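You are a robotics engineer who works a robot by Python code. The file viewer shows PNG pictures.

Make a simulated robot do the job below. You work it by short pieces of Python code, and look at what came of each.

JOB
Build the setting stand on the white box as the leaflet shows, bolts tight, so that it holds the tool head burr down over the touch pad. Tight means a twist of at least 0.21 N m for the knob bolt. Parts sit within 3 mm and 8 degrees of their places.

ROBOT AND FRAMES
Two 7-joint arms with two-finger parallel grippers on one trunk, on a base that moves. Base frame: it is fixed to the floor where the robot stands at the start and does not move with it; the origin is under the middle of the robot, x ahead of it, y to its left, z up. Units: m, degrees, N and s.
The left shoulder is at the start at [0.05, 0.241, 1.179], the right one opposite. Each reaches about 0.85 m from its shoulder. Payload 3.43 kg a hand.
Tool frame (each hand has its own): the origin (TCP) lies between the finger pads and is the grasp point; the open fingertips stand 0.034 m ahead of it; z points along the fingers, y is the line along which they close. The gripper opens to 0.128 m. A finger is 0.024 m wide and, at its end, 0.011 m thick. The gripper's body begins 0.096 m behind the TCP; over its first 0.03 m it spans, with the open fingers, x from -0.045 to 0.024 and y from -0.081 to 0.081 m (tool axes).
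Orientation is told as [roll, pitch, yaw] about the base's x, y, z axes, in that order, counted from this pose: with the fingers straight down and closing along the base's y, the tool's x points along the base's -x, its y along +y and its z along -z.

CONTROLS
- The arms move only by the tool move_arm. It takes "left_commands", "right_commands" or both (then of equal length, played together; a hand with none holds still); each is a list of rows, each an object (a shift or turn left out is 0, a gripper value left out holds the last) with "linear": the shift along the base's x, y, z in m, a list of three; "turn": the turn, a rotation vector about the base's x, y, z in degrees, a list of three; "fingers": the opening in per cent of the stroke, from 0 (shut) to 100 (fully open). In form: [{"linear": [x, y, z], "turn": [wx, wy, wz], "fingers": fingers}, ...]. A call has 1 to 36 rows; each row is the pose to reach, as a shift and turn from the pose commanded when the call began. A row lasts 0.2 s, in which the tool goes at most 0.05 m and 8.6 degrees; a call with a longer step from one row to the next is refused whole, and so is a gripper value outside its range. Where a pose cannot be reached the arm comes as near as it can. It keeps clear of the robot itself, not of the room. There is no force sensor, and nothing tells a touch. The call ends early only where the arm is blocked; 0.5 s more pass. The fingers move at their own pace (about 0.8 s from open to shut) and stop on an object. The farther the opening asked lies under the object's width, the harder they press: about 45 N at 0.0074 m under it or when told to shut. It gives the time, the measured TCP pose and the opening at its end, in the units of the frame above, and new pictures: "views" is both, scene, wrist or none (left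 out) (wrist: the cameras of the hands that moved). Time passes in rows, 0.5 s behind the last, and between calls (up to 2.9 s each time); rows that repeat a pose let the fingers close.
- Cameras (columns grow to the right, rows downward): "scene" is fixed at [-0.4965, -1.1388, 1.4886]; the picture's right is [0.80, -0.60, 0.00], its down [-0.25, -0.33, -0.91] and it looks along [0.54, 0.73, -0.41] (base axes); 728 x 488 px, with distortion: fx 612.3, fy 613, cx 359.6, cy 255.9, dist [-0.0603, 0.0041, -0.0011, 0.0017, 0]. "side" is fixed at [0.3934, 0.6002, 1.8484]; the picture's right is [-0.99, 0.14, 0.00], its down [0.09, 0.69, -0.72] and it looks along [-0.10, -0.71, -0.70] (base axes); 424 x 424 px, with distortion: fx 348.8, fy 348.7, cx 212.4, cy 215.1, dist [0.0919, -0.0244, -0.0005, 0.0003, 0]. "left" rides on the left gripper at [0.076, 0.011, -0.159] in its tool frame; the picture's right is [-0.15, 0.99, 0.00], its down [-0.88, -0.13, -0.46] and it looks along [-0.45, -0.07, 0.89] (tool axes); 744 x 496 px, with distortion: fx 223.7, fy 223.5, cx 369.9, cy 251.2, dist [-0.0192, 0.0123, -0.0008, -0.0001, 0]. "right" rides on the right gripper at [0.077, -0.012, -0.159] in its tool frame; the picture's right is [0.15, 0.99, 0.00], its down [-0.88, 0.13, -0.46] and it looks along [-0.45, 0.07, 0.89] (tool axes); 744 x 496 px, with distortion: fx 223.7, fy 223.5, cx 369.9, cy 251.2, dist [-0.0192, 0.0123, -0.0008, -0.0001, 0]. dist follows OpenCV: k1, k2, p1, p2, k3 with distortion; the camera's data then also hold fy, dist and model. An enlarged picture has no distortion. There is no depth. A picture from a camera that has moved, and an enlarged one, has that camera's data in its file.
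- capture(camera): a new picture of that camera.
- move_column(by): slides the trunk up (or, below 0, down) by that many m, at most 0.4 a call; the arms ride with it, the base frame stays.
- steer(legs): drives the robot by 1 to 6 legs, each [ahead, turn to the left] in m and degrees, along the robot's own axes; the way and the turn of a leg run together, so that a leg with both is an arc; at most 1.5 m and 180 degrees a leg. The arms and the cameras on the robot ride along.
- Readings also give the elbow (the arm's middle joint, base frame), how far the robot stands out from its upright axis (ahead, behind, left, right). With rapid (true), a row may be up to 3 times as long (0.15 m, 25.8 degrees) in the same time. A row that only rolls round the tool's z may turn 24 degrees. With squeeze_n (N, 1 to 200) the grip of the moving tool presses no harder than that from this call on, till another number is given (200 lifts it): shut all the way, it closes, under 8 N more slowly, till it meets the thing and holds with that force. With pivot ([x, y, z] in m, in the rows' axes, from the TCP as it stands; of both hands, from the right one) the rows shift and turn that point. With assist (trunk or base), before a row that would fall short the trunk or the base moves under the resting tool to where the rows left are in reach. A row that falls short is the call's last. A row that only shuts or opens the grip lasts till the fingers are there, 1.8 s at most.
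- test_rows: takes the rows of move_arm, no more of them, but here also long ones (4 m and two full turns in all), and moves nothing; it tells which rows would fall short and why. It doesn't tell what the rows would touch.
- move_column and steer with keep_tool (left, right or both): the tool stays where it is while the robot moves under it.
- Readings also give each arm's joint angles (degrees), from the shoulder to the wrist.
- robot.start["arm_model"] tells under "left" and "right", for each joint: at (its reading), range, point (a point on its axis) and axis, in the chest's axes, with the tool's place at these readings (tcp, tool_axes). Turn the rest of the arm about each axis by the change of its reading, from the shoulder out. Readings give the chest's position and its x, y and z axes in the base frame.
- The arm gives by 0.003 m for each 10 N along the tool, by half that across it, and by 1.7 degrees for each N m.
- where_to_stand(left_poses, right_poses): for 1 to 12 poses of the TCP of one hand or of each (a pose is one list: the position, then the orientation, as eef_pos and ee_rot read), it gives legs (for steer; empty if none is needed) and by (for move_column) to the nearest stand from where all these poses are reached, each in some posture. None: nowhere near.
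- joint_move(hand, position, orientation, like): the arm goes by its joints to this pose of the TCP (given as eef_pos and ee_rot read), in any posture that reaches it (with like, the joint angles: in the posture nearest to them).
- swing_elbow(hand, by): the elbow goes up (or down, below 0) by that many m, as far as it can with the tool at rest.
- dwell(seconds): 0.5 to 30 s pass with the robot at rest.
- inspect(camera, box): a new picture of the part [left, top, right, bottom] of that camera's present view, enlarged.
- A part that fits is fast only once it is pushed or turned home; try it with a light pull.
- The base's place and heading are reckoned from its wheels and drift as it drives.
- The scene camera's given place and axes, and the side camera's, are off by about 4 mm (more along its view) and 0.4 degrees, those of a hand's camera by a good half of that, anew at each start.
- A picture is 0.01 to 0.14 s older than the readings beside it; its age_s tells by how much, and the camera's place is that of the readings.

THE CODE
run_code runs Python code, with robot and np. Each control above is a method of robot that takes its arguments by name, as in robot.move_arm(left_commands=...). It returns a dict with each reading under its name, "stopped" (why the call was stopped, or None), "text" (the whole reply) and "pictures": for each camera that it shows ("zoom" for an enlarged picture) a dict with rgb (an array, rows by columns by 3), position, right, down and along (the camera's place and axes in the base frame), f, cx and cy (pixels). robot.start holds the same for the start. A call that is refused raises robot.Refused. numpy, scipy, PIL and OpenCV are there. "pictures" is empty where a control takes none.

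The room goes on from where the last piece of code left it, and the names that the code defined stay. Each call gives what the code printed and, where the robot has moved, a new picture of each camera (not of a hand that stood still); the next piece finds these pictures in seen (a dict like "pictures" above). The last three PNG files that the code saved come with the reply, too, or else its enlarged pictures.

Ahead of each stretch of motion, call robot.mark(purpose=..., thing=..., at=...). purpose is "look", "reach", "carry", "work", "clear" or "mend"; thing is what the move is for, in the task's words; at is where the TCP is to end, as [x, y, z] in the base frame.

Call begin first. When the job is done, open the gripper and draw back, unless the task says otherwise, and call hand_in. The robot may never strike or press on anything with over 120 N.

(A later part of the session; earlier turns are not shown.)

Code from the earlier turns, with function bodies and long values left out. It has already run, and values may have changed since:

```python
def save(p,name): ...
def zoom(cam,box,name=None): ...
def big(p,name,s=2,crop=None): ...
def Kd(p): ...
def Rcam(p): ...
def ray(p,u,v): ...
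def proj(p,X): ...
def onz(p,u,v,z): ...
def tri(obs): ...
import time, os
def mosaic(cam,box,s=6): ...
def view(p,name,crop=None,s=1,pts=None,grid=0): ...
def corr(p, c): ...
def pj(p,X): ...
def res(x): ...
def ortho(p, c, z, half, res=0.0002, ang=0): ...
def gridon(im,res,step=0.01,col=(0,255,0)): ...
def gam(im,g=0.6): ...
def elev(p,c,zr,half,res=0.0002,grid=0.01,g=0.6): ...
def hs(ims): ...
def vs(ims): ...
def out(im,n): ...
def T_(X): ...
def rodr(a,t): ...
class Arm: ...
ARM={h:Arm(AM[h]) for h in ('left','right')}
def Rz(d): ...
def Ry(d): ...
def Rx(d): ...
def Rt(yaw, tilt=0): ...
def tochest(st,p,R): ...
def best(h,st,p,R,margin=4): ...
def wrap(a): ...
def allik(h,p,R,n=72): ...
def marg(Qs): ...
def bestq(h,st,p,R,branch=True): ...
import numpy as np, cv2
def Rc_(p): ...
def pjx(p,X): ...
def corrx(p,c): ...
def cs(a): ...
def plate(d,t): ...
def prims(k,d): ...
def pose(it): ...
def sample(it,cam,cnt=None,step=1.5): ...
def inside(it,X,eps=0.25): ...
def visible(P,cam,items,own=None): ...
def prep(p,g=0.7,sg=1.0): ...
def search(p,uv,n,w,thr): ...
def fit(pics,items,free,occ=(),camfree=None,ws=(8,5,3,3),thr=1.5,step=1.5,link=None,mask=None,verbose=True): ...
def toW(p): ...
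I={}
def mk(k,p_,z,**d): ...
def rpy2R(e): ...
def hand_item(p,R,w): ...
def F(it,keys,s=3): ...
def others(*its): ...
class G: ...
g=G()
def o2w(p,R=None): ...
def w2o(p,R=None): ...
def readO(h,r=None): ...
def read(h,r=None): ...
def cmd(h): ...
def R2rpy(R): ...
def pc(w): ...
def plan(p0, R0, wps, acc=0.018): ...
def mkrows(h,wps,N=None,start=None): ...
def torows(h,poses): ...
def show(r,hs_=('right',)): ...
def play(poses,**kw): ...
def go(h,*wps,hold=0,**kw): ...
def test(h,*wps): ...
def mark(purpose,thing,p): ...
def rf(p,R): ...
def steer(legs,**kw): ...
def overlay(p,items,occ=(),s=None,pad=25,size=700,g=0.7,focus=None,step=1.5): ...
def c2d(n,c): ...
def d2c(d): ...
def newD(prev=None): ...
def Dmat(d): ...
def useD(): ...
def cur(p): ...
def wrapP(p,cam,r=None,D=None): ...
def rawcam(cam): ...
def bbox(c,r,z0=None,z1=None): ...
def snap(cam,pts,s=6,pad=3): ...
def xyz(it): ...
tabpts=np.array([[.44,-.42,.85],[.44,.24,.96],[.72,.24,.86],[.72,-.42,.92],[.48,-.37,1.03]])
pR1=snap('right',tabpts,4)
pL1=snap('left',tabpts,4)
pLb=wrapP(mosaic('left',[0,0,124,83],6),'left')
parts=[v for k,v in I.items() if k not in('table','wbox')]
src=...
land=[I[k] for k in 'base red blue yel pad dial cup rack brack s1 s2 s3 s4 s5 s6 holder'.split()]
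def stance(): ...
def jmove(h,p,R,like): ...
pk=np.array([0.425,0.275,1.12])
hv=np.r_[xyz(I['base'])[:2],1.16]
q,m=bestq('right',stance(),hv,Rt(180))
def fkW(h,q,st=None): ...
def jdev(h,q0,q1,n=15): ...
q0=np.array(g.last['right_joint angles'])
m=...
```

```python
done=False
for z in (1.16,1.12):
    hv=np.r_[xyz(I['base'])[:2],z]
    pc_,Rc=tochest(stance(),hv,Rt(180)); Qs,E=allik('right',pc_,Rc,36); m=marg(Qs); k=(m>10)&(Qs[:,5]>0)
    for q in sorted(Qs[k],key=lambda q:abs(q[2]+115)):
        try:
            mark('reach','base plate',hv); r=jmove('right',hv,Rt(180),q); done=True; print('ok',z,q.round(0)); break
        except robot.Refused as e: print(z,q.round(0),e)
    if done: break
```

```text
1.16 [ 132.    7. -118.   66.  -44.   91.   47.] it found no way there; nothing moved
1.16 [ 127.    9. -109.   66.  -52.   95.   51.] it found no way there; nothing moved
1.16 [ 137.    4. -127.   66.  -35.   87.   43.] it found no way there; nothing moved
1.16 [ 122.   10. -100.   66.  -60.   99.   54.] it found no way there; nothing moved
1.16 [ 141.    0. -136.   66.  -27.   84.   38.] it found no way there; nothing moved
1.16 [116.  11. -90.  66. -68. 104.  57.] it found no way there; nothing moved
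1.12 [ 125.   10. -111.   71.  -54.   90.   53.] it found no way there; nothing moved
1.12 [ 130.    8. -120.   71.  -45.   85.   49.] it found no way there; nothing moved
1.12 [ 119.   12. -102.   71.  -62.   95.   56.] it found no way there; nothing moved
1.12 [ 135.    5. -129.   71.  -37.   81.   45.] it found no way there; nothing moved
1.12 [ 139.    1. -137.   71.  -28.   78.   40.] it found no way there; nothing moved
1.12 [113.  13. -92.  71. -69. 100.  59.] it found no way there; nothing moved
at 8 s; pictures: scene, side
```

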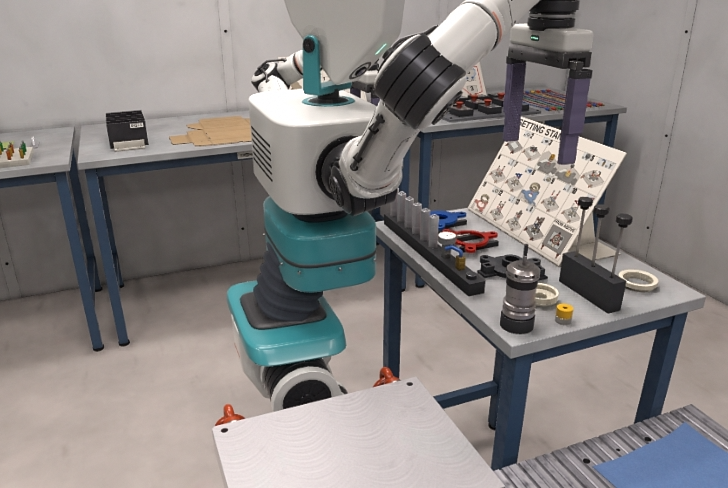

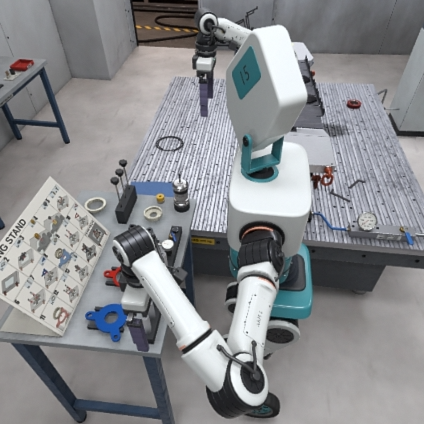

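```python
def ok(h,*wps):
    ps=mkrows(h,list(wps)); n=len(ps)
    if n>36: ps=[ps[int(round(i))] for i in np.linspace(0,n-1,36)]
    t=robot.test_rows(**{h+'_commands':torows(h,ps)})['text']; return 'every row' in t,t,n
hv=np.r_[xyz(I['base'])[:2],1.02]
t0=time.time()
for w in ([0.38,-0.40,1.10],[0.40,-0.28,1.08],[0.36,-0.30,1.02],[0.50,-0.30,1.12],[0.45,-0.2,1.08],[0.52,-0.48,1.12],[0.60,-0.45,1.15]):
    for y in(-90,):
        o,t,n=ok('right',dict(p=w,R=Rt(y)),dict(p=hv,R=Rt(-179))); print(w,n,t[:150])
print(time.time()-t0)
```

```text
[0.38, -0.4, 1.1] 25 right hand would fall short: row 21, 22, 23, 24, 25 (row 21: joint 1, 2 at its end (1 is at the shoulder); short by 0.018 m and 4.0 degrees; another p
[0.4, -0.28, 1.08] 25 right hand would fall short: row 19, 20, 21, 22, 23, 24, 25 (row 19: joint 1, 2 at its end (1 is at the shoulder); short by 0.013 m and 4.0 degrees; a
[0.36, -0.3, 1.02] 25 right hand would fall short: row 12, 13, 20, 21, 22, 23, 24, 25 (row 12: joint 4 at its end (1 is at the shoulder); short by 0.028 m and 8.0 degrees; 
[0.5, -0.3, 1.12] 25 right hand would fall short: row 18, 19, 20, 21, 22, 23, 24, 25 (row 18: joint 1, 2 at its end (1 is at the shoulder); short by 0.006 m and 2.0 degree
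[0.45, -0.2, 1.08] 25 right hand would fall short: row 13, 14, 15, 16, 17, 18, 19, 20, 21, 22, 23, 24, 25 (row 13: joint 1, 2 at its end (1 is at the shoulder); short by 0.
[0.52, -0.48, 1.12] 25 right hand would fall short: row 21, 22, 23, 24, 25 (row 21: joint 1, 2 at its end (1 is at the shoulder); short by 0.018 m and 4.0 degrees; another p
[0.6, -0.45, 1.15] 25 right hand would fall short: row 20, 21, 22, 23, 24, 25 (row 20: joint 1, 2 at its end (1 is at the shoulder); short by 0.018 m and 5.0 degrees; anoth
4.828226089477539
at 8 s; pictures: scene, side
```

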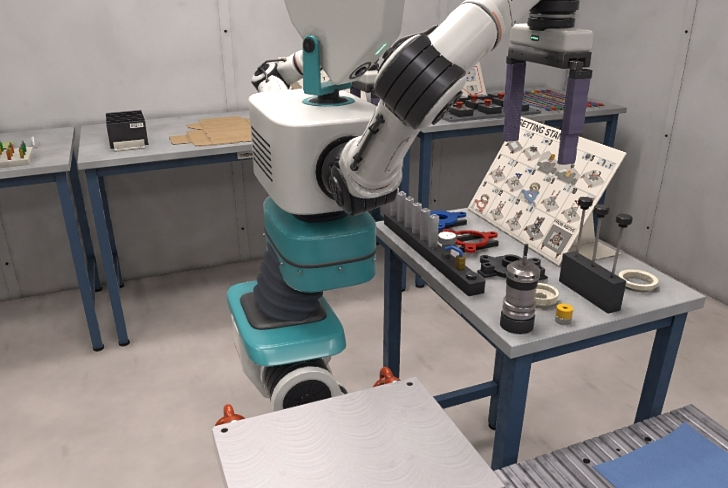

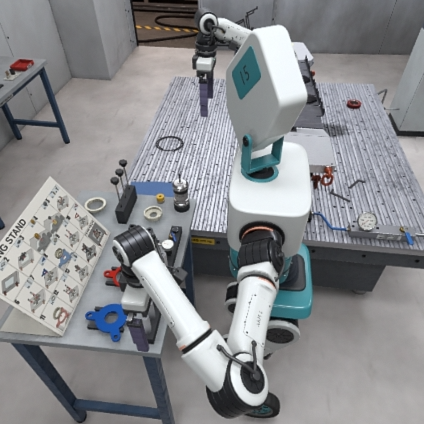

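```python
hv=np.r_[xyz(I['base'])[:2],1.12]
mark('reach','base plate',hv)
w=dict(p=[0.45,-0.40,1.18],R=Rt(-90))
o,t,n=ok('right',w); print(t)
if o:
    go('right',w)
    pR2=snap('right',tabpts,3)
    q0=np.array(g.last['right_joint angles'])
    pc_,Rc=tochest(stance(),hv,Rt(180)); Qs,E=allik('right',pc_,Rc,36); m=marg(Qs); k=(m>10)&(Qs[:,5]>0)
    for q in sorted(Qs[k],key=lambda q:abs(q[2]+115)):
        print(q.round(0),jdev('right',q0,q))
        try:
            r=jmove('right',hv,Rt(180),q); print('ok'); break
        except robot.Refused as e: print(e)
```

```text
every row is in reach
t=11.7 stopped=None chest=[ 0.0971 -0.1244  1.1777] base=[0.0941, -0.1227, -15.8]
  right [ 449.9 -401.  1181.3] [ -0.32  -0.15 -90.31] w=128.1 | read-cmd [-0.11 -1.03  1.28] [-0.15  0.32 -0.31] q [-2.9, 135.0, 27.7, 112.5, -40.3, 89.8, -55.8]
[ 125.   10. -111.   72.  -54.   89.   53.] (np.float64(0.11065426488475061), np.float64(0.019839832194808338))
it found no way there; nothing moved
[ 130.    8. -120.   72.  -45.   85.   49.] (np.float64(0.10060500350598985), np.float64(0.019033769209619855))
it found no way there; nothing moved
[ 119.   12. -102.   72.  -62.   94.   56.] (np.float64(0.11932881525569648), np.float64(0.027062811274619847))
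it found no way there; nothing moved
[ 135.    5. -129.   72.  -37.   81.   45.] (np.float64(0.09064216839311101), np.float64(0.022095069048511995))
it found no way there; nothing moved
[ 139.    1. -137.   72.  -28.   78.   40.] (np.float64(0.08190262805148217), np.float64(0.027242613985968278))
it found no way there; nothing moved
[113.  13. -92.  72. -69. 100.  59.] (np.float64(0.12969314741908974), np.float64(0.03472137343069259))
it found no way there; nothing moved
at 12 s; pictures: scene, right, side, 125_zoom.png, 126_zoom.png, 127_zoom.png
```

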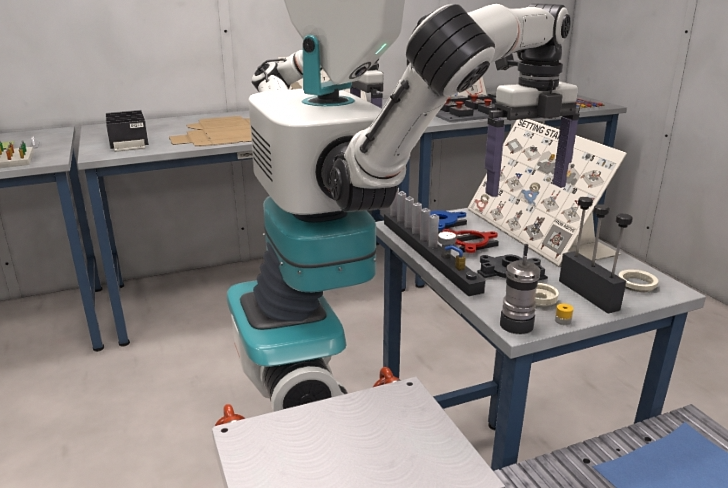

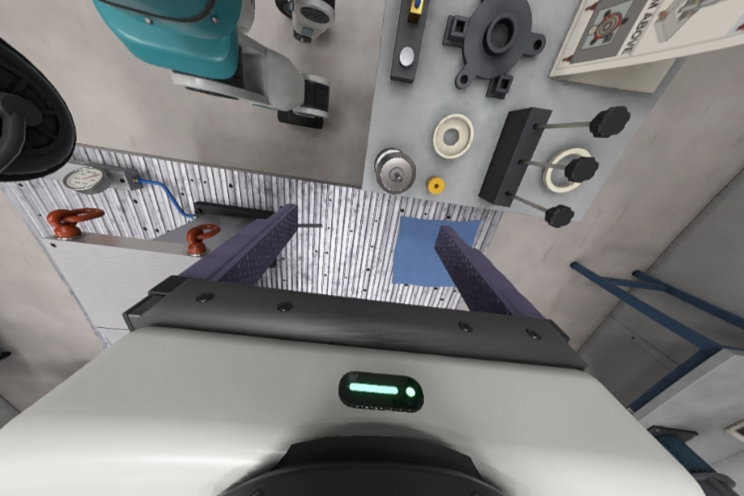

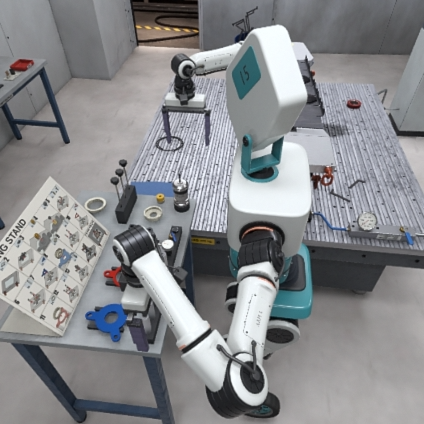

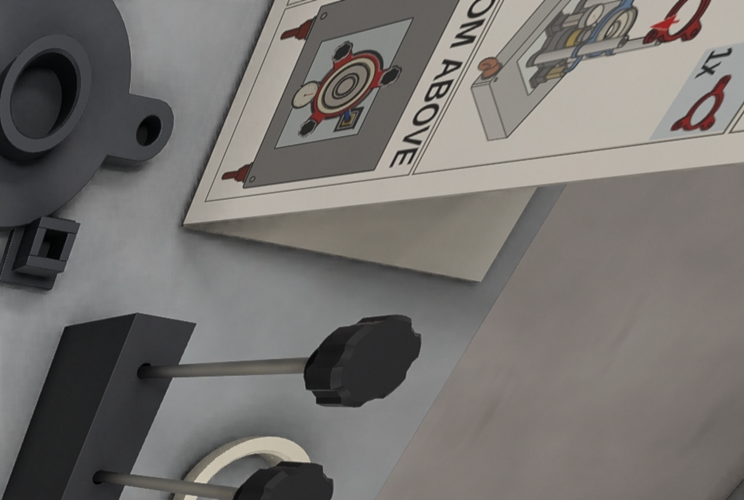

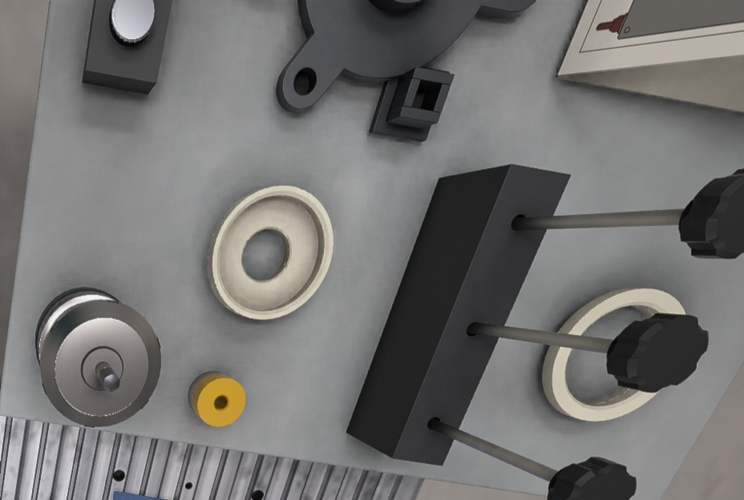

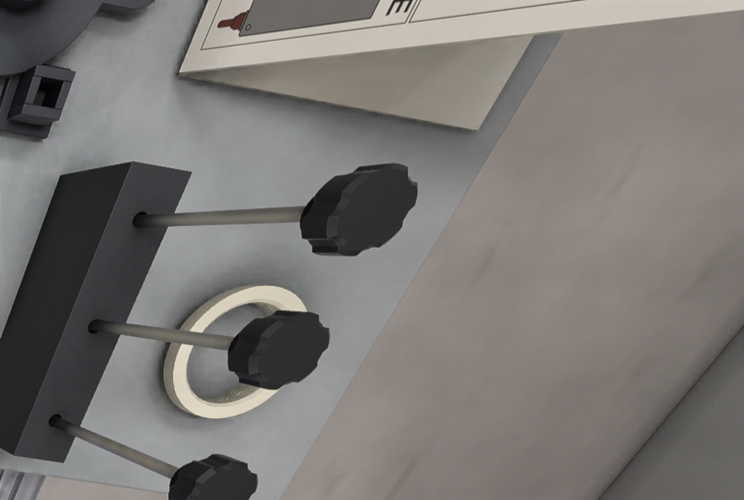

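```python
q0=np.array(g.last['right_joint angles']); q1=np.array([125,10,-111,72,-54,89,53.])
for s in np.linspace(0,1,9):
    p,R,P=fkW('right',q0+(q1-q0)*s); print(round(s,2),p.round(3),'tilt',round(np.degrees(np.arccos(-R[2,2]))),'elbow',P[3].round(3))
po,Ro=w2o(hv,Rt(180))
print(robot.where_to_stand(right_poses=[[float(x) for x in np.r_[po,R2rpy(Ro)]]])['text'])
out(np.zeros((8,8,3),np.uint8),'z.png')
```

```text
0.0 [ 0.448 -0.402  1.179] tilt 0 elbow [ 0.193 -0.558  1.402]
0.12 [ 0.457 -0.467  1.184] tilt 18 elbow [ 0.146 -0.612  1.333]
0.25 [ 0.474 -0.494  1.158] tilt 34 elbow [ 0.144 -0.645  1.25 ]
0.38 [ 0.51  -0.47   1.124] tilt 47 elbow [ 0.187 -0.654  1.177]
0.5 [ 0.551 -0.401  1.104] tilt 54 elbow [ 0.262 -0.638  1.139]
0.62 [ 0.579 -0.309  1.101] tilt 53 elbow [ 0.344 -0.599  1.146]
0.75 [ 0.589 -0.221  1.102] tilt 42 elbow [ 0.409 -0.54   1.195]
0.88 [ 0.595 -0.167  1.103] tilt 24 elbow [ 0.438 -0.467  1.27 ]
1.0 [ 0.617 -0.154  1.12 ] tilt 1 elbow [ 0.424 -0.386  1.349]
legs: [[0.075, 0.0]]
by: 0.0
at 12 s; pictures: scene, side, z.png
```

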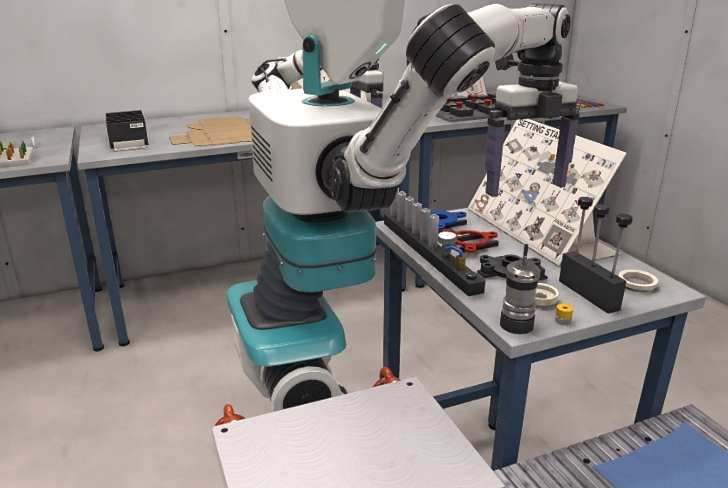

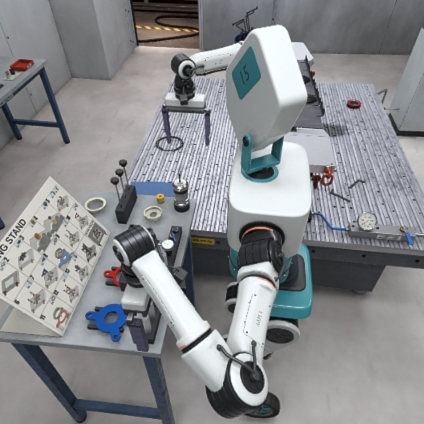

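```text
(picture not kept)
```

```python
def wts(h,p,R):
    po,Ro=w2o(np.array(p,float),R); r=robot.where_to_stand(**{h+'_poses':[[float(x) for x in np.r_[po,R2rpy(Ro)]]]}); return r['text'].replace('\n',' ')
t0=time.time()
for p in ([0.618,-0.157,1.12],[0.618,-0.157,1.02],[0.618,-0.157,0.9],[0.55,-0.25,1.15],[0.55,-0.157,1.12],[0.65,-0.3,1.15],[0.478,0.06,0.97],[0.004,-0.693,1.05]):
    print(p,[wts('right',p,Rt(y)) for y in (180,-90,0)])
print(time.time()-t0)
```

```text
[0.618, -0.157, 1.12] ['legs: [[0.075, 0.0]] by: 0.0', 'legs: [[0.075, 0.0]] by: 0.0', 'legs: [[0.075, 0.0]] by: 0.0']
[0.618, -0.157, 1.02] ['legs: [] by: 0.0', 'legs: [] by: 0.0', 'legs: [] by: 0.0']
[0.618, -0.157, 0.9] ['legs: [] by: 0.0', 'legs: [] by: 0.0', 'legs: [] by: 0.0']
[0.55, -0.25, 1.15] ['legs: [] by: 0.0', 'legs: [] by: 0.0', 'legs: [] by: 0.0']
[0.55, -0.157, 1.12] ['legs: [] by: 0.0', 'legs: [] by: 0.0', 'legs: [] by: 0.0']
[0.65, -0.3, 1.15] ['legs: [[0.075, 0.0]] by: 0.0', 'legs: [[0.075, 0.0]] by: 0.0', 'legs: [[0.075, 0.0]] by: 0.0']
[0.478, 0.06, 0.97] ['legs: [[0.0, -90.0], [-0.075, 0.0], [0.0, 90.0]] by: 0.0', 'legs: [[0.0, -90.0], [-0.075, 0.0], [0.0, 90.0]] by: 0.0', 'legs: [[0.0, -90.0], [-0.075, 0.0], [0.0, 90.0]] by: 0.0']
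[0.004, -0.693, 1.05] ['legs: [] by: 0.0', 'legs: [] by: 0.0', 'legs: [] by: 0.0']
9.66773247718811
at 12 s; pictures: scene, side
```

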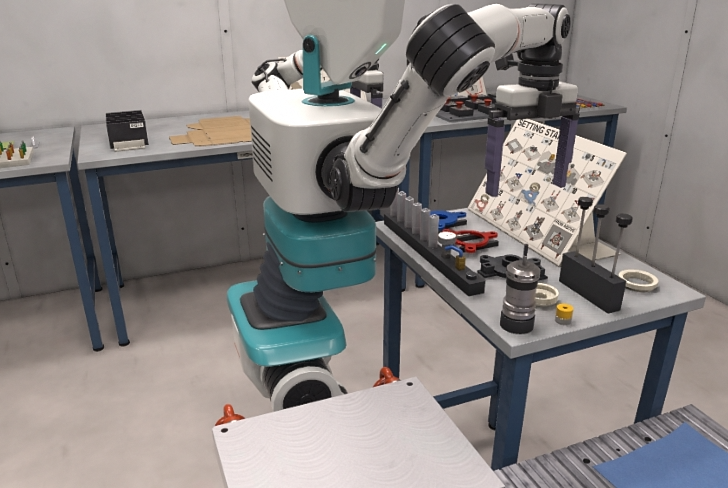

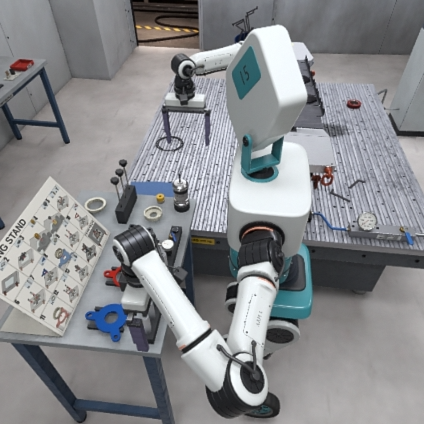

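```python
for p in ([0.70,-0.345,0.95],[0.75,-0.345,0.95],[0.70,-0.345,1.05],[0.62,-0.345,1.15],[0.168,-0.88,0.95],[0.168,-0.85,1.15],[0.478,0.02,0.97],[0.478,-0.03,0.97],[0.004,-0.76,1.18],[0.618,-0.157,1.07]):
    q,m=bestq('right',stance(),np.array(p),Rt(180))
    print(p,wts('right',p,Rt(180)),'| mine',None if q is None else q.round(0),round(m))
print(robot.where_to_stand.__doc__, robot.joint_move.__doc__)
```

```text
[0.7, -0.345, 0.95] legs: [[0.075, 0.0]] by: 0.0 | mine [ 103.   29. -112.   67.  -73.   80.   32.] 35
[0.75, -0.345, 0.95] legs: [[0.15, 0.0]] by: 0.0 | mine [ 100.   18. -115.   43.  -67.   82.   20.] 31
[0.7, -0.345, 1.05] legs: [[0.075, 0.0]] by: 0.0 | mine [ 115.   27. -117.   62.  -63.   88.   29.] 27
[0.62, -0.345, 1.15] legs: [] by: 0.0 | mine [ 136.   32. -125.   79.  -52.   92.   34.] 22
[0.168, -0.88, 0.95] legs: [[0.0, -90.0], [0.075, 0.0], [0.0, 90.0]] by: 0.0 | mine [ 124.   56.   90.   65.   61.   73. -118.] 42
[0.168, -0.85, 1.15] legs: [[0.0, -90.0], [0.075, 0.0], [0.0, 90.0]] by: 0.0 | mine [ 147.   42.   68.   61.   46.   92. -113.] 23
[0.478, 0.02, 0.97] legs: [] by: 0.0 | mine [ 94.  -9. -89.  84. -86.  91.  93.] 14
[0.478, -0.03, 0.97] legs: [] by: 0.0 | mine [ 94.  -0. -89.  95. -86.  91.  94.] 23
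[0.004, -0.76, 1.18] legs: [[-0.075, 0.0]] by: 0.0 | mine [ 153.   47.   36.   76.   53.   97. -146.] 17
[0.618, -0.157, 1.07] legs: [[0.075, 0.0]] by: 0.0 | mine [ 121.   12. -113.   77.  -57.   84.   56.] 31
None None
at 12 s; pictures: scene, side
```

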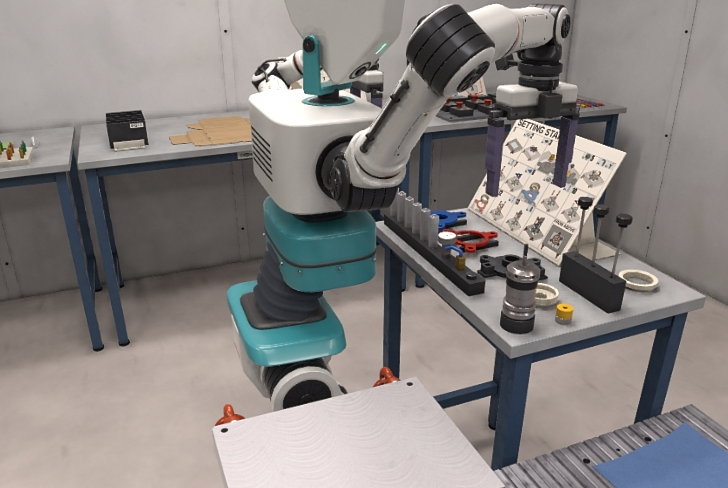

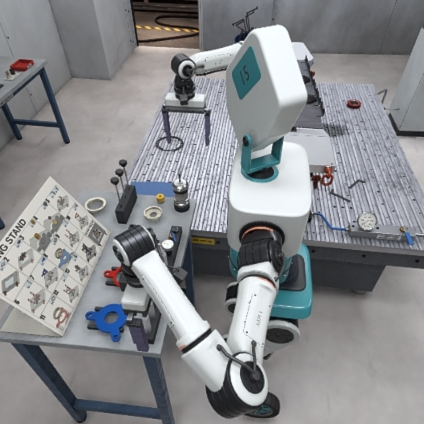

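```python
for p in ([0.25,-0.90,1.1],[0.25,-0.93,1.05],[0.004,-0.76,1.18],[0.004,-0.76,1.35],[0.70,-0.345,1.15],[0.75,-0.345,1.0]):
    print(p,ok('right',dict(p=p,R=Rt(-120)))[1])
```

```text
[0.25, -0.9, 1.1] every row is in reach
[0.25, -0.93, 1.05] every row is in reach
[0.004, -0.76, 1.18] right hand would fall short: row 9, 10, 11, 12, 13, 14, 15 (row 9: joint 2, 6 at its end (1 is at the shoulder); short by 0.013 m and 1.0 degrees; another posture of the arm reaches the last pose; with assist the robot looks for a place from which the rows are in reach)
[0.004, -0.76, 1.35] right hand would fall short: row 8, 9, 10, 11, 12, 13, 14, 15, 16 (row 8: joint 2, 6 at its end (1 is at the shoulder); short by 0.018 m and 1.0 degrees; the last pose is in reach with the trunk moved by 0.05 m; with assist the robot looks for a place from which the rows are in reach)
[0.7, -0.345, 1.15] right hand would fall short: row 6, 7, 8 (row 6: joint 1, 2 at its end (1 is at the shoulder); short by 0.007 m and 1.0 degrees; another posture of the arm reaches the last pose; with assist the robot looks for a place from which the rows are in reach)
[0.75, -0.345, 1.0] right hand would fall short: row 8, 9, 10 (row 8: joint 1, 2 at its end (1 is at the shoulder); short by 0.038 m and 3.0 degrees; another posture of the arm reaches the last pose; with assist the robot looks for a place from which the rows are in reach)
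at 12 s; pictures: scene, side
```

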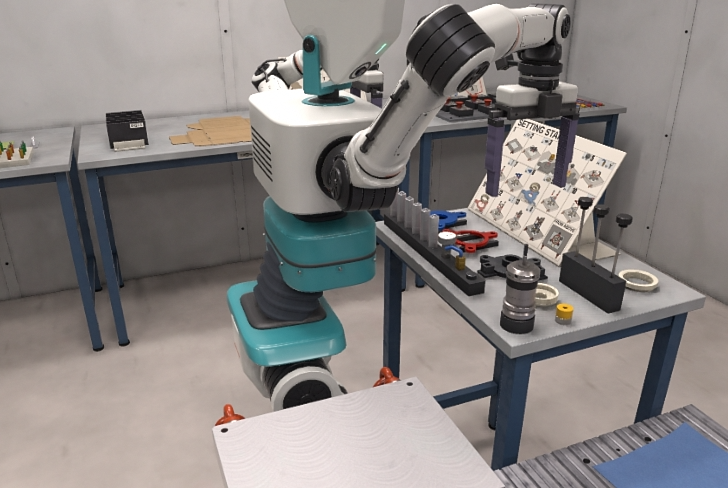

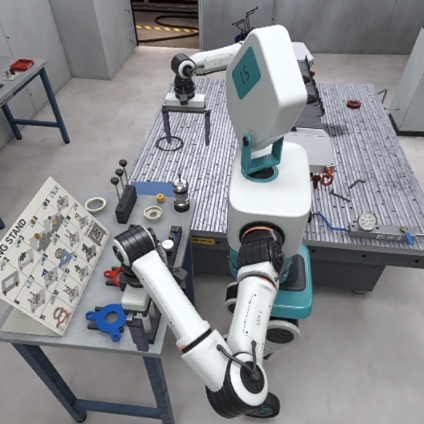

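```python
done=False
for p,y in (([0.57,-0.17,1.12],180),([0.55,-0.157,1.12],180),([0.55,-0.157,1.12],225),([0.55,-0.25,1.13],180),([0.50,-0.2,1.13],200),([0.55,-0.25,1.13],240)):
    p=np.array(p); pc_,Rc=tochest(stance(),p,Rt(y)); Qs,E=allik('right',pc_,Rc,18); m=marg(Qs); k=(m>6)&(Qs[:,5]>0)&(Qs[:,1]<88)&(Qs[:,2]<0)
    for q in sorted(Qs[k],key=lambda q:abs(q[2]+110))[:3]:
        try:
            mark('reach','base plate',p); r=jmove('right',p,Rt(y),q); print('ok',p,y,q); done=True; break
        except robot.Refused as e: print(p,y,q.round(0),e)
    if done: break
```

```text
[ 0.57 -0.17  1.12] 180 [ 124.   18. -103.   86.  -58.   91.   63.] it found no way there; nothing moved
[ 0.57 -0.17  1.12] 180 [ 137.   13. -121.   86.  -43.   80.   54.] it found no way there; nothing moved
[ 0.57 -0.17  1.12] 180 [109.  19. -84.  86. -72. 104.  69.] it found no way there; nothing moved
[ 0.55  -0.157  1.12 ] 180 [ 124.   18. -101.   90.  -58.   91.   67.] it found no way there; nothing moved
[ 0.55  -0.157  1.12 ] 180 [ 137.   13. -119.   90.  -43.   80.   58.] it found no way there; nothing moved
[ 0.55  -0.157  1.12 ] 180 [ 148.    5. -136.   90.  -26.   71.   46.] it found no way there; nothing moved
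[ 0.55  -0.157  1.12 ] 225 [ 124.   18. -101.   90.  -58.   91.   22.] it found no way there; nothing moved
[ 0.55  -0.157  1.12 ] 225 [ 137.   13. -119.   90.  -43.   80.   13.] it found no way there; nothing moved
[ 0.55  -0.157  1.12 ] 225 [ 148.    5. -136.   90.  -26.   71.    1.] it found no way there; nothing moved
[ 0.55 -0.25  1.13] 180 [ 134.   31. -113.   97.  -53.   88.   56.] it found no way there; nothing moved
[ 0.55 -0.25  1.13] 180 [117.  34. -91.  97. -66. 101.  64.] it found no way there; nothing moved
[ 0.55 -0.25  1.13] 180 [ 148.   22. -133.   97.  -39.   77.   46.] it found no way there; nothing moved
[ 0.5  -0.2   1.13] 200 [ 133.   27. -106.  104.  -52.   88.   49.] it found no way there; nothing moved
[ 0.5  -0.2   1.13] 200 [ 148.   21. -125.  104.  -39.   76.   38.] it found no way there; nothing moved
[ 0.5  -0.2   1.13] 200 [115.  29. -85. 104. -64. 101.  57.] it found no way there; nothing moved
[ 0.55 -0.25  1.13] 240 [ 134.   31. -113.   97.  -53.   88.   -4.] it found no way there; nothing moved
[ 0.55 -0.25  1.13] 240 [117.  34. -91.  97. -66. 101.   4.] it found no way there; nothing moved
[ 0.55 -0.25  1.13] 240 [ 148.   22. -133.   97.  -39.   77.  -14.] it found no way there; nothing moved
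at 12 s; pictures: scene, side
```

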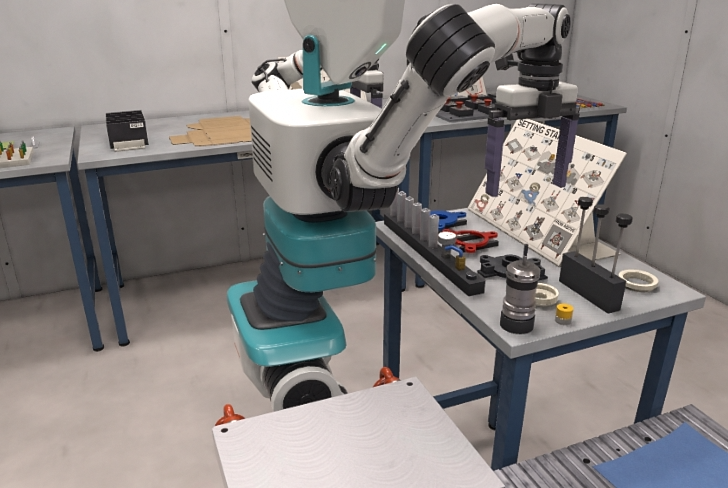

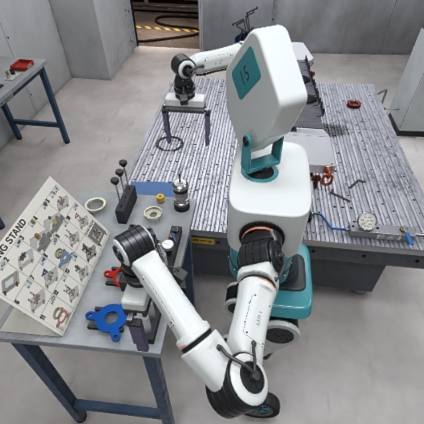

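```python
def jmove(h,p,R,like=None):
    po,Ro=w2o(np.array(p,float),R); kw={} if like is None else {'like':[float(x) for x in like]}
    r=robot.joint_move(hand=h,position=[float(x) for x in po],orientation=[float(x) for x in R2rpy(Ro)],**kw); g.last=r; g.cmd[h]=(po,Ro); show(r,(h,)); return r
done=False
for y in (180,225,270):
    try:
        mark('reach','base plate',hv); r=jmove('right',hv,Rt(y)); done=True; break
    except robot.Refused as e: print(y,e)
if not done:
    q0=np.array(g.last['right_joint angles']); st_=stance(); L=[]
    for x in (0.40,0.5,0.58):
      for y in (-0.45,-0.3,-0.17):
        for z in (1.06,1.12,1.18):
          for yaw,tl in ((180,0),(270,0),(180,-25),(270,-25),(225,-25)):
            pc_,Rc=tochest(st_,(x,y,z),Rt(yaw,tl)); Qs,E=allik('right',pc_,Rc,24)
            if not len(Qs): continue
            k=(marg(Qs)>4)&(Qs[:,5]>0)&(Qs[:,1]<85)
            for q in Qs[k]:
                F_=[fkW('right',q0+(q-q0)*s,st_) for s in (0.3,0.5,0.7)]
                L.append((max(np.degrees(np.arccos(-f[1][2,2])) for f in F_),min(f[0][2] for f in F_),(x,y,z,yaw,tl),q.round(0)))
    L.sort(key=lambda l:l[0])
    for l in L[:14]: print(round(l[0]),round(l[1],3),l[2],l[3])
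```

```text
180 it found no way there; nothing moved
225 it found no way there; nothing moved
270 it found no way there; nothing moved
12 1.042 (0.5, -0.3, 1.06, 180, -25) [ 83.  51. -58. 138. -99. 108.  79.]
14 1.067 (0.5, -0.45, 1.06, 180, 0) [ 92.  70. -70. 114. -80. 110.  44.]
14 1.067 (0.5, -0.45, 1.06, 270, 0) [ 92.  70. -70. 114. -80. 110. -46.]
14 1.079 (0.5, -0.45, 1.06, 180, -25) [ 35.  71.  -5. 135. -99. 107.  45.]
15 1.035 (0.58, -0.3, 1.06, 180, -25) [  83.   47.  -62.  122. -106.  104.   67.]
16 1.081 (0.5, -0.45, 1.06, 180, -25) [ 54.  84. -30. 135. -94.  93.  46.]
16 1.07 (0.58, -0.45, 1.06, 180, -25) [  58.   65.  -31.  119. -106.  103.   40.]
17 1.088 (0.5, -0.3, 1.12, 180, -25) [ 95.  49. -58. 132. -88. 111.  79.]
17 1.097 (0.5, -0.45, 1.06, 225, -25) [ 21.  77.   7. 122. -81.  96. -10.]
17 1.094 (0.5, -0.45, 1.06, 225, -25) [ 26.  64.   9. 122. -87. 109.  -8.]
18 1.051 (0.5, -0.3, 1.06, 180, -25) [105.  56. -82. 138. -94.  94.  81.]
18 1.145 (0.4, -0.45, 1.12, 270, -25) [  7.  84.  30. 118. -54. 111. -49.]
18 1.138 (0.4, -0.45, 1.12, 225, -25) [-30.  78.  75. 132. -62. 105.  -4.]
18 1.1 (0.4, -0.45, 1.06, 270, -25) [-17.  78.  46. 123. -61. 106. -54.]
at 12 s; pictures: scene, side
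```

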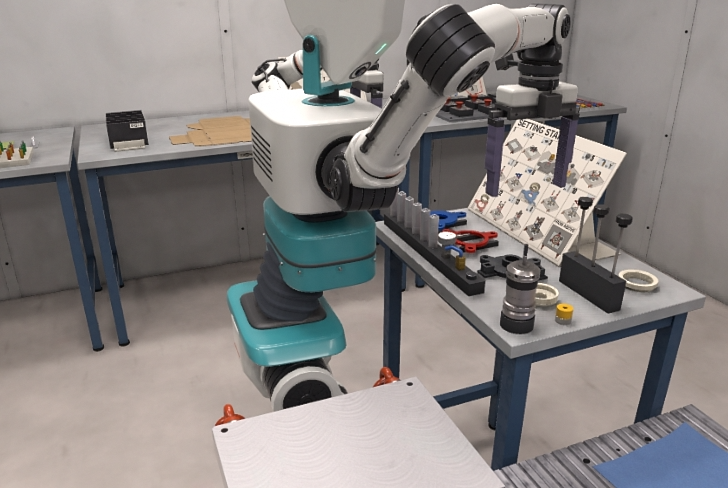

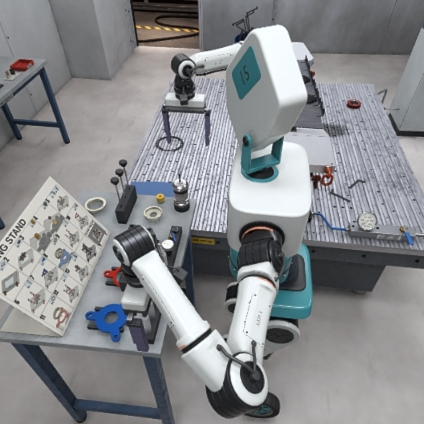

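```python
def column(by):
    r=robot.move_column(by=by); g.last=r
    for h in('left','right'): g.cmd[h]=readO(h)
    show(r,('left','right')); return r
mark('reach','base plate',hv)
column(0.048)
q0=np.array(g.last['right_joint angles']); st_=stance(); L=[]
for x in (0.5,0.55,0.6):
  for y in (-0.33,-0.26,-0.19):
    for z in (1.13,1.16):
      for yaw,tl in ((180,0),(180,-15),(180,-30),(210,-15),(210,-30)):
        pc_,Rc=tochest(st_,(x,y,z),Rt(yaw,tl)); Qs,E=allik('right',pc_,Rc,36)
        if not len(Qs): continue
        k=(marg(Qs)>6)&(Qs[:,5]>0)&(Qs[:,1]<80)&(Qs[:,0]>60)
        for q in Qs[k]:
            F_=[fkW('right',q0+(q-q0)*s,st_) for s in (0.3,0.5,0.7)]
            ti=max(np.degrees(np.arccos(np.clip(f[1][:,2]@Rt(yaw,tl*s)[:,2],-1,1))) for f,s in zip(F_,(.3,.5,.7)))
            L.append((ti,min(f[0][2] for f in F_),(x,y,z,yaw,tl),q.round(0),jdev('right',q0,q,7)[0]))
L.sort(key=lambda l:l[0])
for l in L[:10]: print(round(l[0]),round(l[1],3),l[2],l[3],round(l[4],3))
for l in L[:10]:
    try:
        mark('reach','base plate',l[2][:3]); r=jmove('right',l[2][:3],Rt(*l[2][3:]),l[3]); print('ok',l); break
    except robot.Refused as e: print(e)
```

```text
t=12.9 stopped=None chest=[ 0.097  -0.1252  1.2259] base=[0.0941, -0.1227, -15.8]
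  left [ 425.6  275.3 1166.9] [ 0.15 -0.08 -0.11] w=127.8 | read-cmd [0. 0. 0.] [0. 0. 0.] q [152.4, 83.5, -117.8, 121.6, -65.3, 115.3, -137.0]
  right [ 450.6 -399.9 1228. ] [ -0.22  -0.05 -90.01] w=128.1 | read-cmd [0. 0. 0.] [0. 0. 0.] q [-3.0, 134.7, 28.1, 112.5, -40.4, 90.1, -55.6]
2 1.128 (0.5, -0.33, 1.13, 210, -30) [ 70.  69. -41. 138. -89.  91.  35.] 0.101
3 1.12 (0.55, -0.33, 1.13, 210, -30) [ 63.  57. -34. 128. -97.  99.  29.] 0.116
3 1.146 (0.5, -0.33, 1.16, 210, -30) [ 68.  61. -29. 135. -88. 103.  36.] 0.092
3 1.113 (0.6, -0.33, 1.13, 210, -30) [  61.   46.  -29.  118. -106.  105.   21.] 0.136
4 1.124 (0.55, -0.33, 1.13, 210, -30) [ 75.  64. -49. 128. -93.  90.  30.] 0.115
4 1.15 (0.5, -0.33, 1.16, 210, -30) [ 80.  68. -45. 135. -84.  94.  35.] 0.09
4 1.141 (0.55, -0.33, 1.16, 210, -30) [ 71.  57. -36. 126. -93. 101.  30.] 0.108
5 1.117 (0.6, -0.33, 1.13, 210, -30) [  68.   53.  -41.  118. -101.   97.   23.] 0.132
5 1.13 (0.5, -0.33, 1.13, 210, -30) [ 94.  74. -67. 138. -86.  82.  34.] 0.103
5 1.132 (0.6, -0.33, 1.16, 210, -30) [  67.   46.  -31.  115. -103.  107.   22.] 0.131
t=15.8 stopped=None chest=[ 0.098  -0.1252  1.2277] base=[0.0941, -0.1227, -15.8]
  right [ 499.9 -329.5 1129.6] [   0.09   29.95 -149.97] w=128.1 | read-cmd [-0.05  0.51 -0.41] [-0.1   0.01 -0.01] q [67.7, 68.5, -37.9, 138.1, -89.6, 92.5, 34.6]
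ok (np.float64(1.816975161493222), np.float64(1.1279591270314282), (0.5, -0.33, 1.13, 210, -30), array([ 70.,  69., -41., 138., -89.,  91.,  35.]), np.float64(0.10072633538826904))
at 16 s; pictures: scene, right, left, side
```

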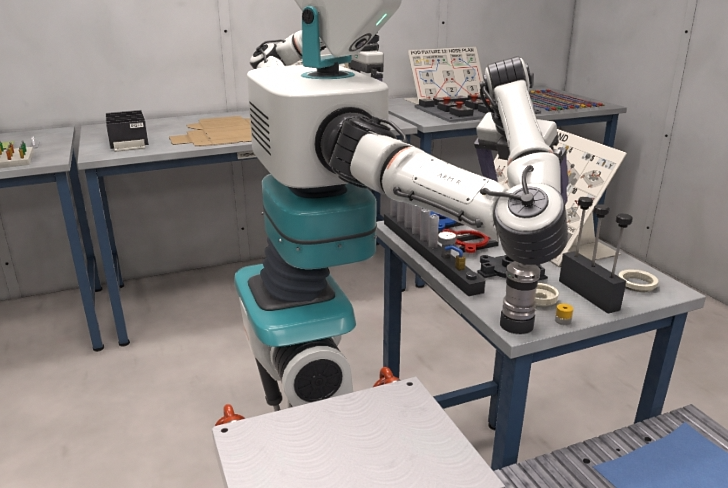

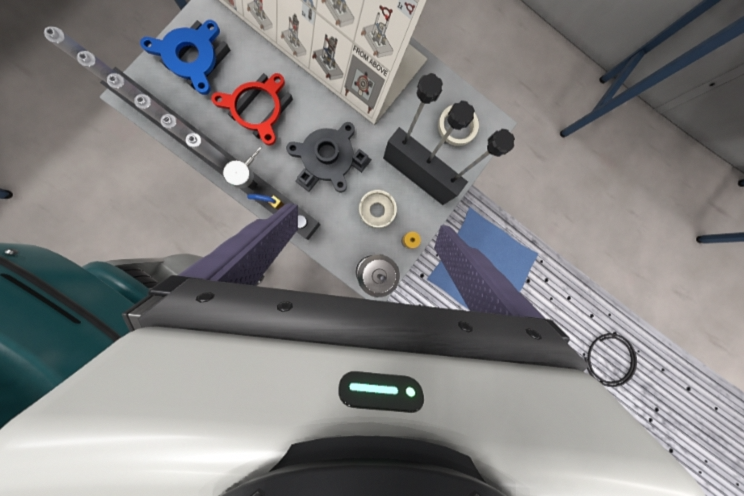

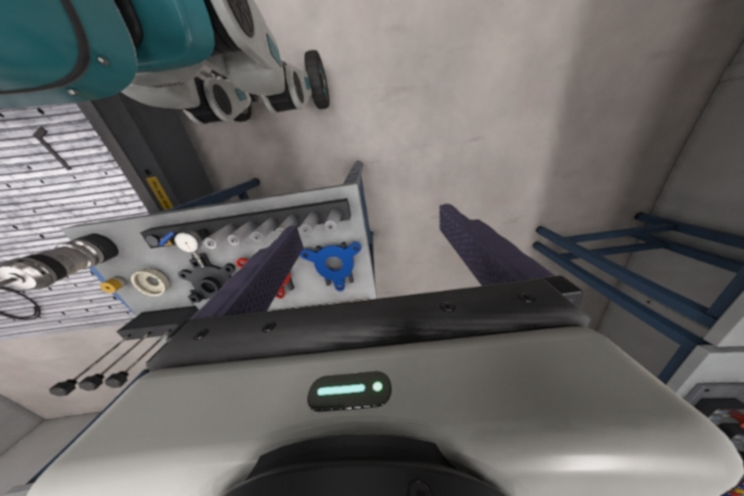

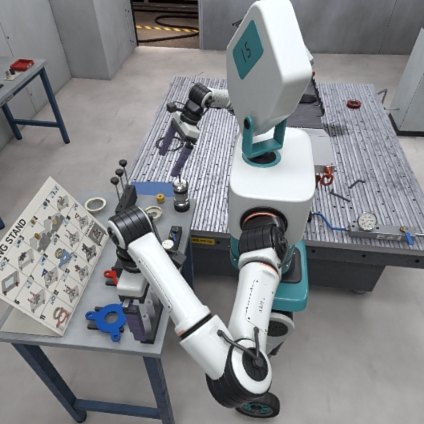

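```python
def blank(): out(np.zeros((4,4,3),np.uint8),'z.png')
pR3=snap('right',np.vstack([tabpts,[[.88,-.33,.86],[.7,-.39,1.06]]]),4)
B=xyz(I['base'])
BC=np.array([0.009,-0.692,0.96])
pre=[dict(p=[B[0],B[1],0.99],R=Rt(180)),dict(p=[B[0],B[1],0.90],r=0.002),dict(p=[B[0],B[1],1.10],r=0.05)]
print(ok('right',*pre)[1:])
for mid in ([0.48,-0.42,1.12],[0.5,-0.5,1.12],[0.5,-0.6,1.12]):
  for ye in (90,):
    print(mid,ok('right',*pre,dict(p=mid,R=Rt(160),r=0.1),dict(p=[0.25,-0.70,1.12],R=Rt(120),r=0.1),dict(p=BC+[0,0,0.12],R=Rt(ye)),dict(p=BC+[0,0,0.05]))[1:])
blank()
```

```text
('every row is in reach', 14)
[0.48, -0.42, 1.12] ('right hand would fall short: row 30, 31, 32, 33, 34 (row 30: joint 2, 6 at its end (1 is at the shoulder); short by 0.044 m and 5.0 degrees; another posture of the arm reaches the last pose; with assist the robot looks for a place from which the rows are in reach)', 34)
[0.5, -0.5, 1.12] ('right hand would fall short: row 31, 32, 33, 34, 35 (row 31: joint 2, 6 at its end (1 is at the shoulder); short by 0.046 m and 6.0 degrees; another posture of the arm reaches the last pose; with assist the robot looks for a place from which the rows are in reach)', 35)
[0.5, -0.6, 1.12] ('right hand would fall short: row 32, 33, 34, 35, 36 (row 32: joint 2, 6 at its end (1 is at the shoulder); short by 0.045 m and 6.0 degrees; another posture of the arm reaches the last pose; with assist the robot looks for a place from which the rows are in reach)', 36)
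at 16 s; pictures: scene, side
```

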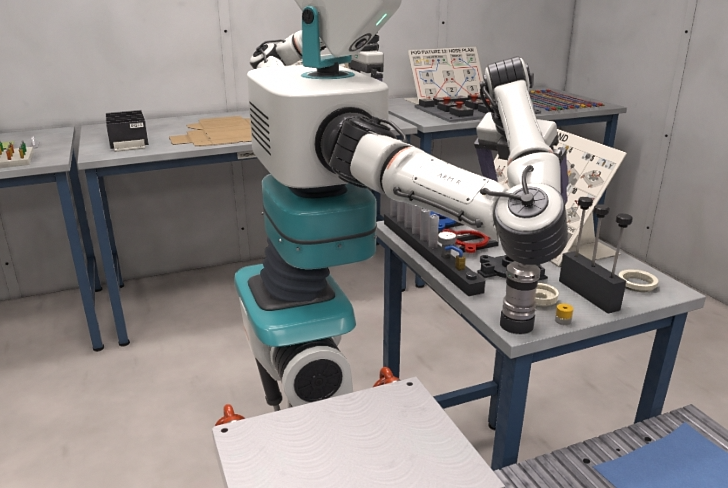

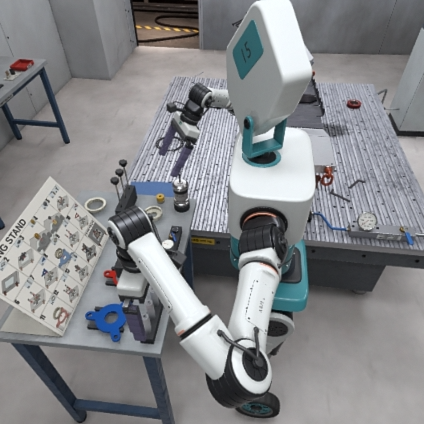

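```python
from contextlib import contextmanager
@contextmanager
def asif(hd,dx=0,dy=0):
    s=stance(); keep=(g.Rwo.copy(),g.two.copy(),g.last); R=Rz(hd-s[2]); c=np.array([s[0],s[1],0]); 
    g.Rwo=R@g.Rwo; g.two=R@(g.two-c)+c+np.array([dx,dy,0])
    try: yield
    finally: g.Rwo,g.two=keep[:2]
def short(t): return t.replace('right hand would fall short: ','').replace('left hand would fall short: ','').replace(' (1 is at the shoulder)','').split('; another')[0].split('; with assist')[0].split('; the last')[0]
def carry(z=1.10,ye=90,zb=1.05,to=BC): return [dict(p=[0.40,-0.50,z],R=Rt((180+ye)/2),r=0.15),dict(p=[to[0],to[1],z],R=Rt(ye),r=0.03),dict(p=[to[0],to[1],zb])]
for hd in (-15,-20,-25,-30):
    with asif(hd):
        for n in ('base','dial','yel'):
            P=xyz(I[n]); pre=[dict(p=[P[0],P[1],0.99],R=Rt(180)),dict(p=[P[0],P[1],0.90],r=0.002),dict(p=[P[0],P[1],1.10],r=0.05)]
            print(hd,n,short(ok('right',*pre,*carry(zb=1.02))[1]))
```

```text
-15 base every row is in reach
-15 dial every row is in reach
-15 yel every row is in reach
-20 base every row is in reach
-20 dial every row is in reach
-20 yel every row is in reach
-25 base row 11, 12, 13, 14, 15, 16 (row 11: the arm would meet the robot's body; short by 0.043 m and 1.0 degrees
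-25 dial every row is in reach
-25 yel every row is in reach
-30 base row 10, 11, 12, 13, 14, 15, 16 (row 10: the arm would meet the robot's body; short by 0.035 m and 2.0 degrees
-30 dial row 11, 12, 13, 14, 15, 16 (row 11: the arm would meet the robot's body; short by 0.021 m and 1.0 degrees
-30 yel every row is in reach
at 16 s; pictures: scene, side
```

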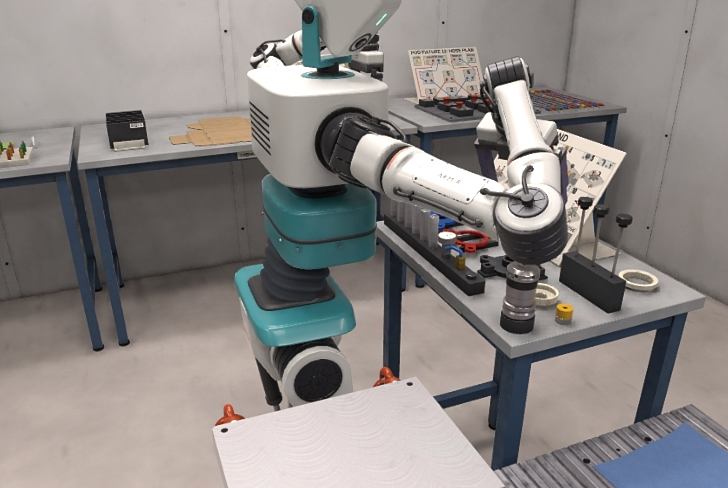

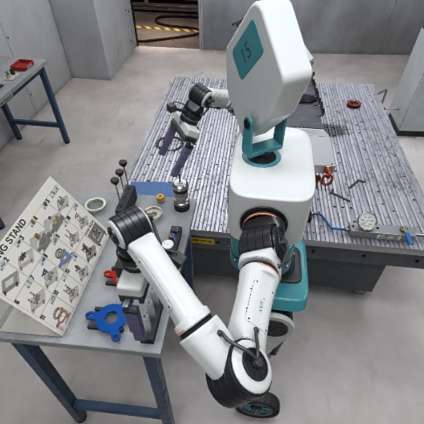

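```python
def Sx(lx,ly): return BC+np.array([ly,-lx,0])   # stand frame -> table frame
TG={'base':(BC,1.02,1.10),'pad':(BC,1.04,1.10),'noz':(Sx(.032,-.058),1.03,1.10),'dial':(Sx(-.066,0),1.055,1.11),'s1':(Sx(.068,0),1.06,1.17),'s2':(Sx(-.034,-.059),1.06,1.17)}
for hd in (-10,-14,-18):
    with asif(hd):
        for n,(to,zb_,z) in TG.items():
            P=xyz(I[n]); zg={'s1':.97,'s2':.97,'dial':.95}.get(n,.91); pre=[dict(p=[P[0],P[1],1.02],R=Rt(180)),dict(p=[P[0],P[1],zg],r=0.002),dict(p=[P[0],P[1],z],r=0.05)]
            back=[dict(p=[to[0],to[1],z],r=0.03),dict(p=[0.4,-0.5,1.1],R=Rt(135),r=0.15),dict(p=[B[0],B[1],1.05],R=Rt(180))]
            print(hd,n,short(ok('right',*pre,*carry(z=z,zb=zb_,to=to),*back)[1]))
```

```text
-10 base row 21, 22, 23 (row 21: joint 2, 6 at its end; short by 0.028 m and 3.0 degrees
-10 pad row 20, 21, 22 (row 20: joint 2, 6 at its end; short by 0.013 m and 1.0 degrees
-10 noz row 20, 21, 22, 23, 24 (row 20: joint 2, 6 at its end; short by 0.057 m and 5.0 degrees
-10 dial row 20, 21, 22, 23, 24 (row 20: joint 2, 6 at its end; short by 0.012 m and 1.0 degrees
-10 s1 row 17, 18, 19, 20, 21, 22, 23, 24, 25, 26, 27, 28, 29 (row 17: joint 1, 6 at its end; short by 0.066 m and 7.0 degrees
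-10 s2 row 7, 8, 9, 17, 18, 19, 20, 21, 22, 23, 24, 25, 26, 27, 28, 29 (row 7: the arm would meet the robot's body; short by 0.007 m and 0.0 degrees
-14 base every row is in reach
-14 pad every row is in reach
-14 noz every row is in reach
-14 dial row 21, 22, 23, 24 (row 21: joint 2, 6 at its end; short by 0.021 m and 2.0 degrees
-14 s1 row 17, 18, 19, 20, 21, 22, 23, 24, 25, 26, 27, 28 (row 17: joint 1, 6 at its end; short by 0.043 m and 4.0 degrees
-14 s2 row 7, 8, 9, 10, 18, 19, 20, 21, 22, 23, 24, 25, 26, 27, 28, 29 (row 7: the arm would meet the robot's body; short by 0.033 m and 2.0 degrees
-18 base every row is in reach
-18 pad every row is in reach
-18 noz every row is in reach
-18 dial every row is in reach
-18 s1 row 7, 8, 9, 18, 19, 20, 21, 22, 23, 24, 25, 26, 27, 28 (row 7: the arm would meet the robot's body; short by 0.01 m and 1.0 degrees
-18 s2 row 7, 8, 9, 10, 11, 18, 19, 20, 21, 22, 23, 24, 25, 26, 27, 28, 29 (row 7: the arm would meet the robot's body; short by 0.041 m and 3.0 degrees
at 16 s; pictures: scene, side
```

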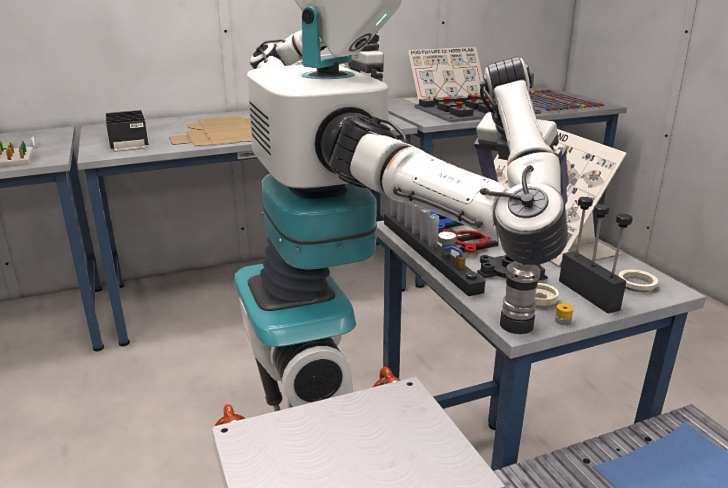

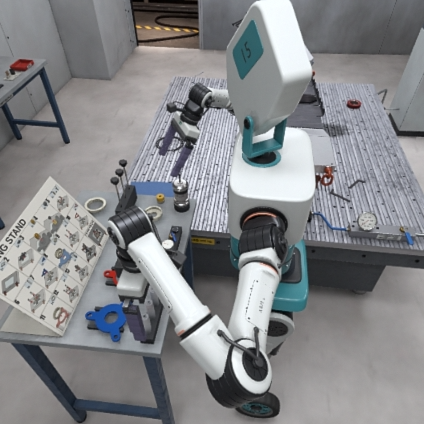

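```python
D1=g.D
def turn_to(hd,**kw):
    s=stance(); r=steer([[0,float(hd-s[2])]],**kw); g.D=newD(g.D); print('stance',np.round(stance(),4)); return r
mark('reach','base plate',[B[0],B[1],0.97])
turn_to(-18.3)
pR4=snap('right',tabpts,3)
```

```text
t=17.3 stopped=None chest=[ 0.098  -0.1251  1.2277] base=[0.0976, -0.1229, -31.8]
  left [ 518.4  174.8 1167.1] [  0.28  -0.19 -16.41] w=127.8 | read-cmd [0. 0. 0.] [0. 0. 0.] q [153.1, 83.7, -118.7, 121.9, -65.5, 115.1, -137.0]
  right [ 420.2 -426.7 1131.2] [   0.08   29.97 -166.18] w=128.1 | read-cmd [0. 0. 0.] [0. 0. 0.] q [67.6, 68.7, -37.8, 138.1, -89.5, 92.3, 34.4]
stance [  0.1249  -0.1025 -17.3137   1.2276]
at 17 s; pictures: scene, right, left, side, 257_zoom.png, 258_zoom.png, 259_zoom.png
```

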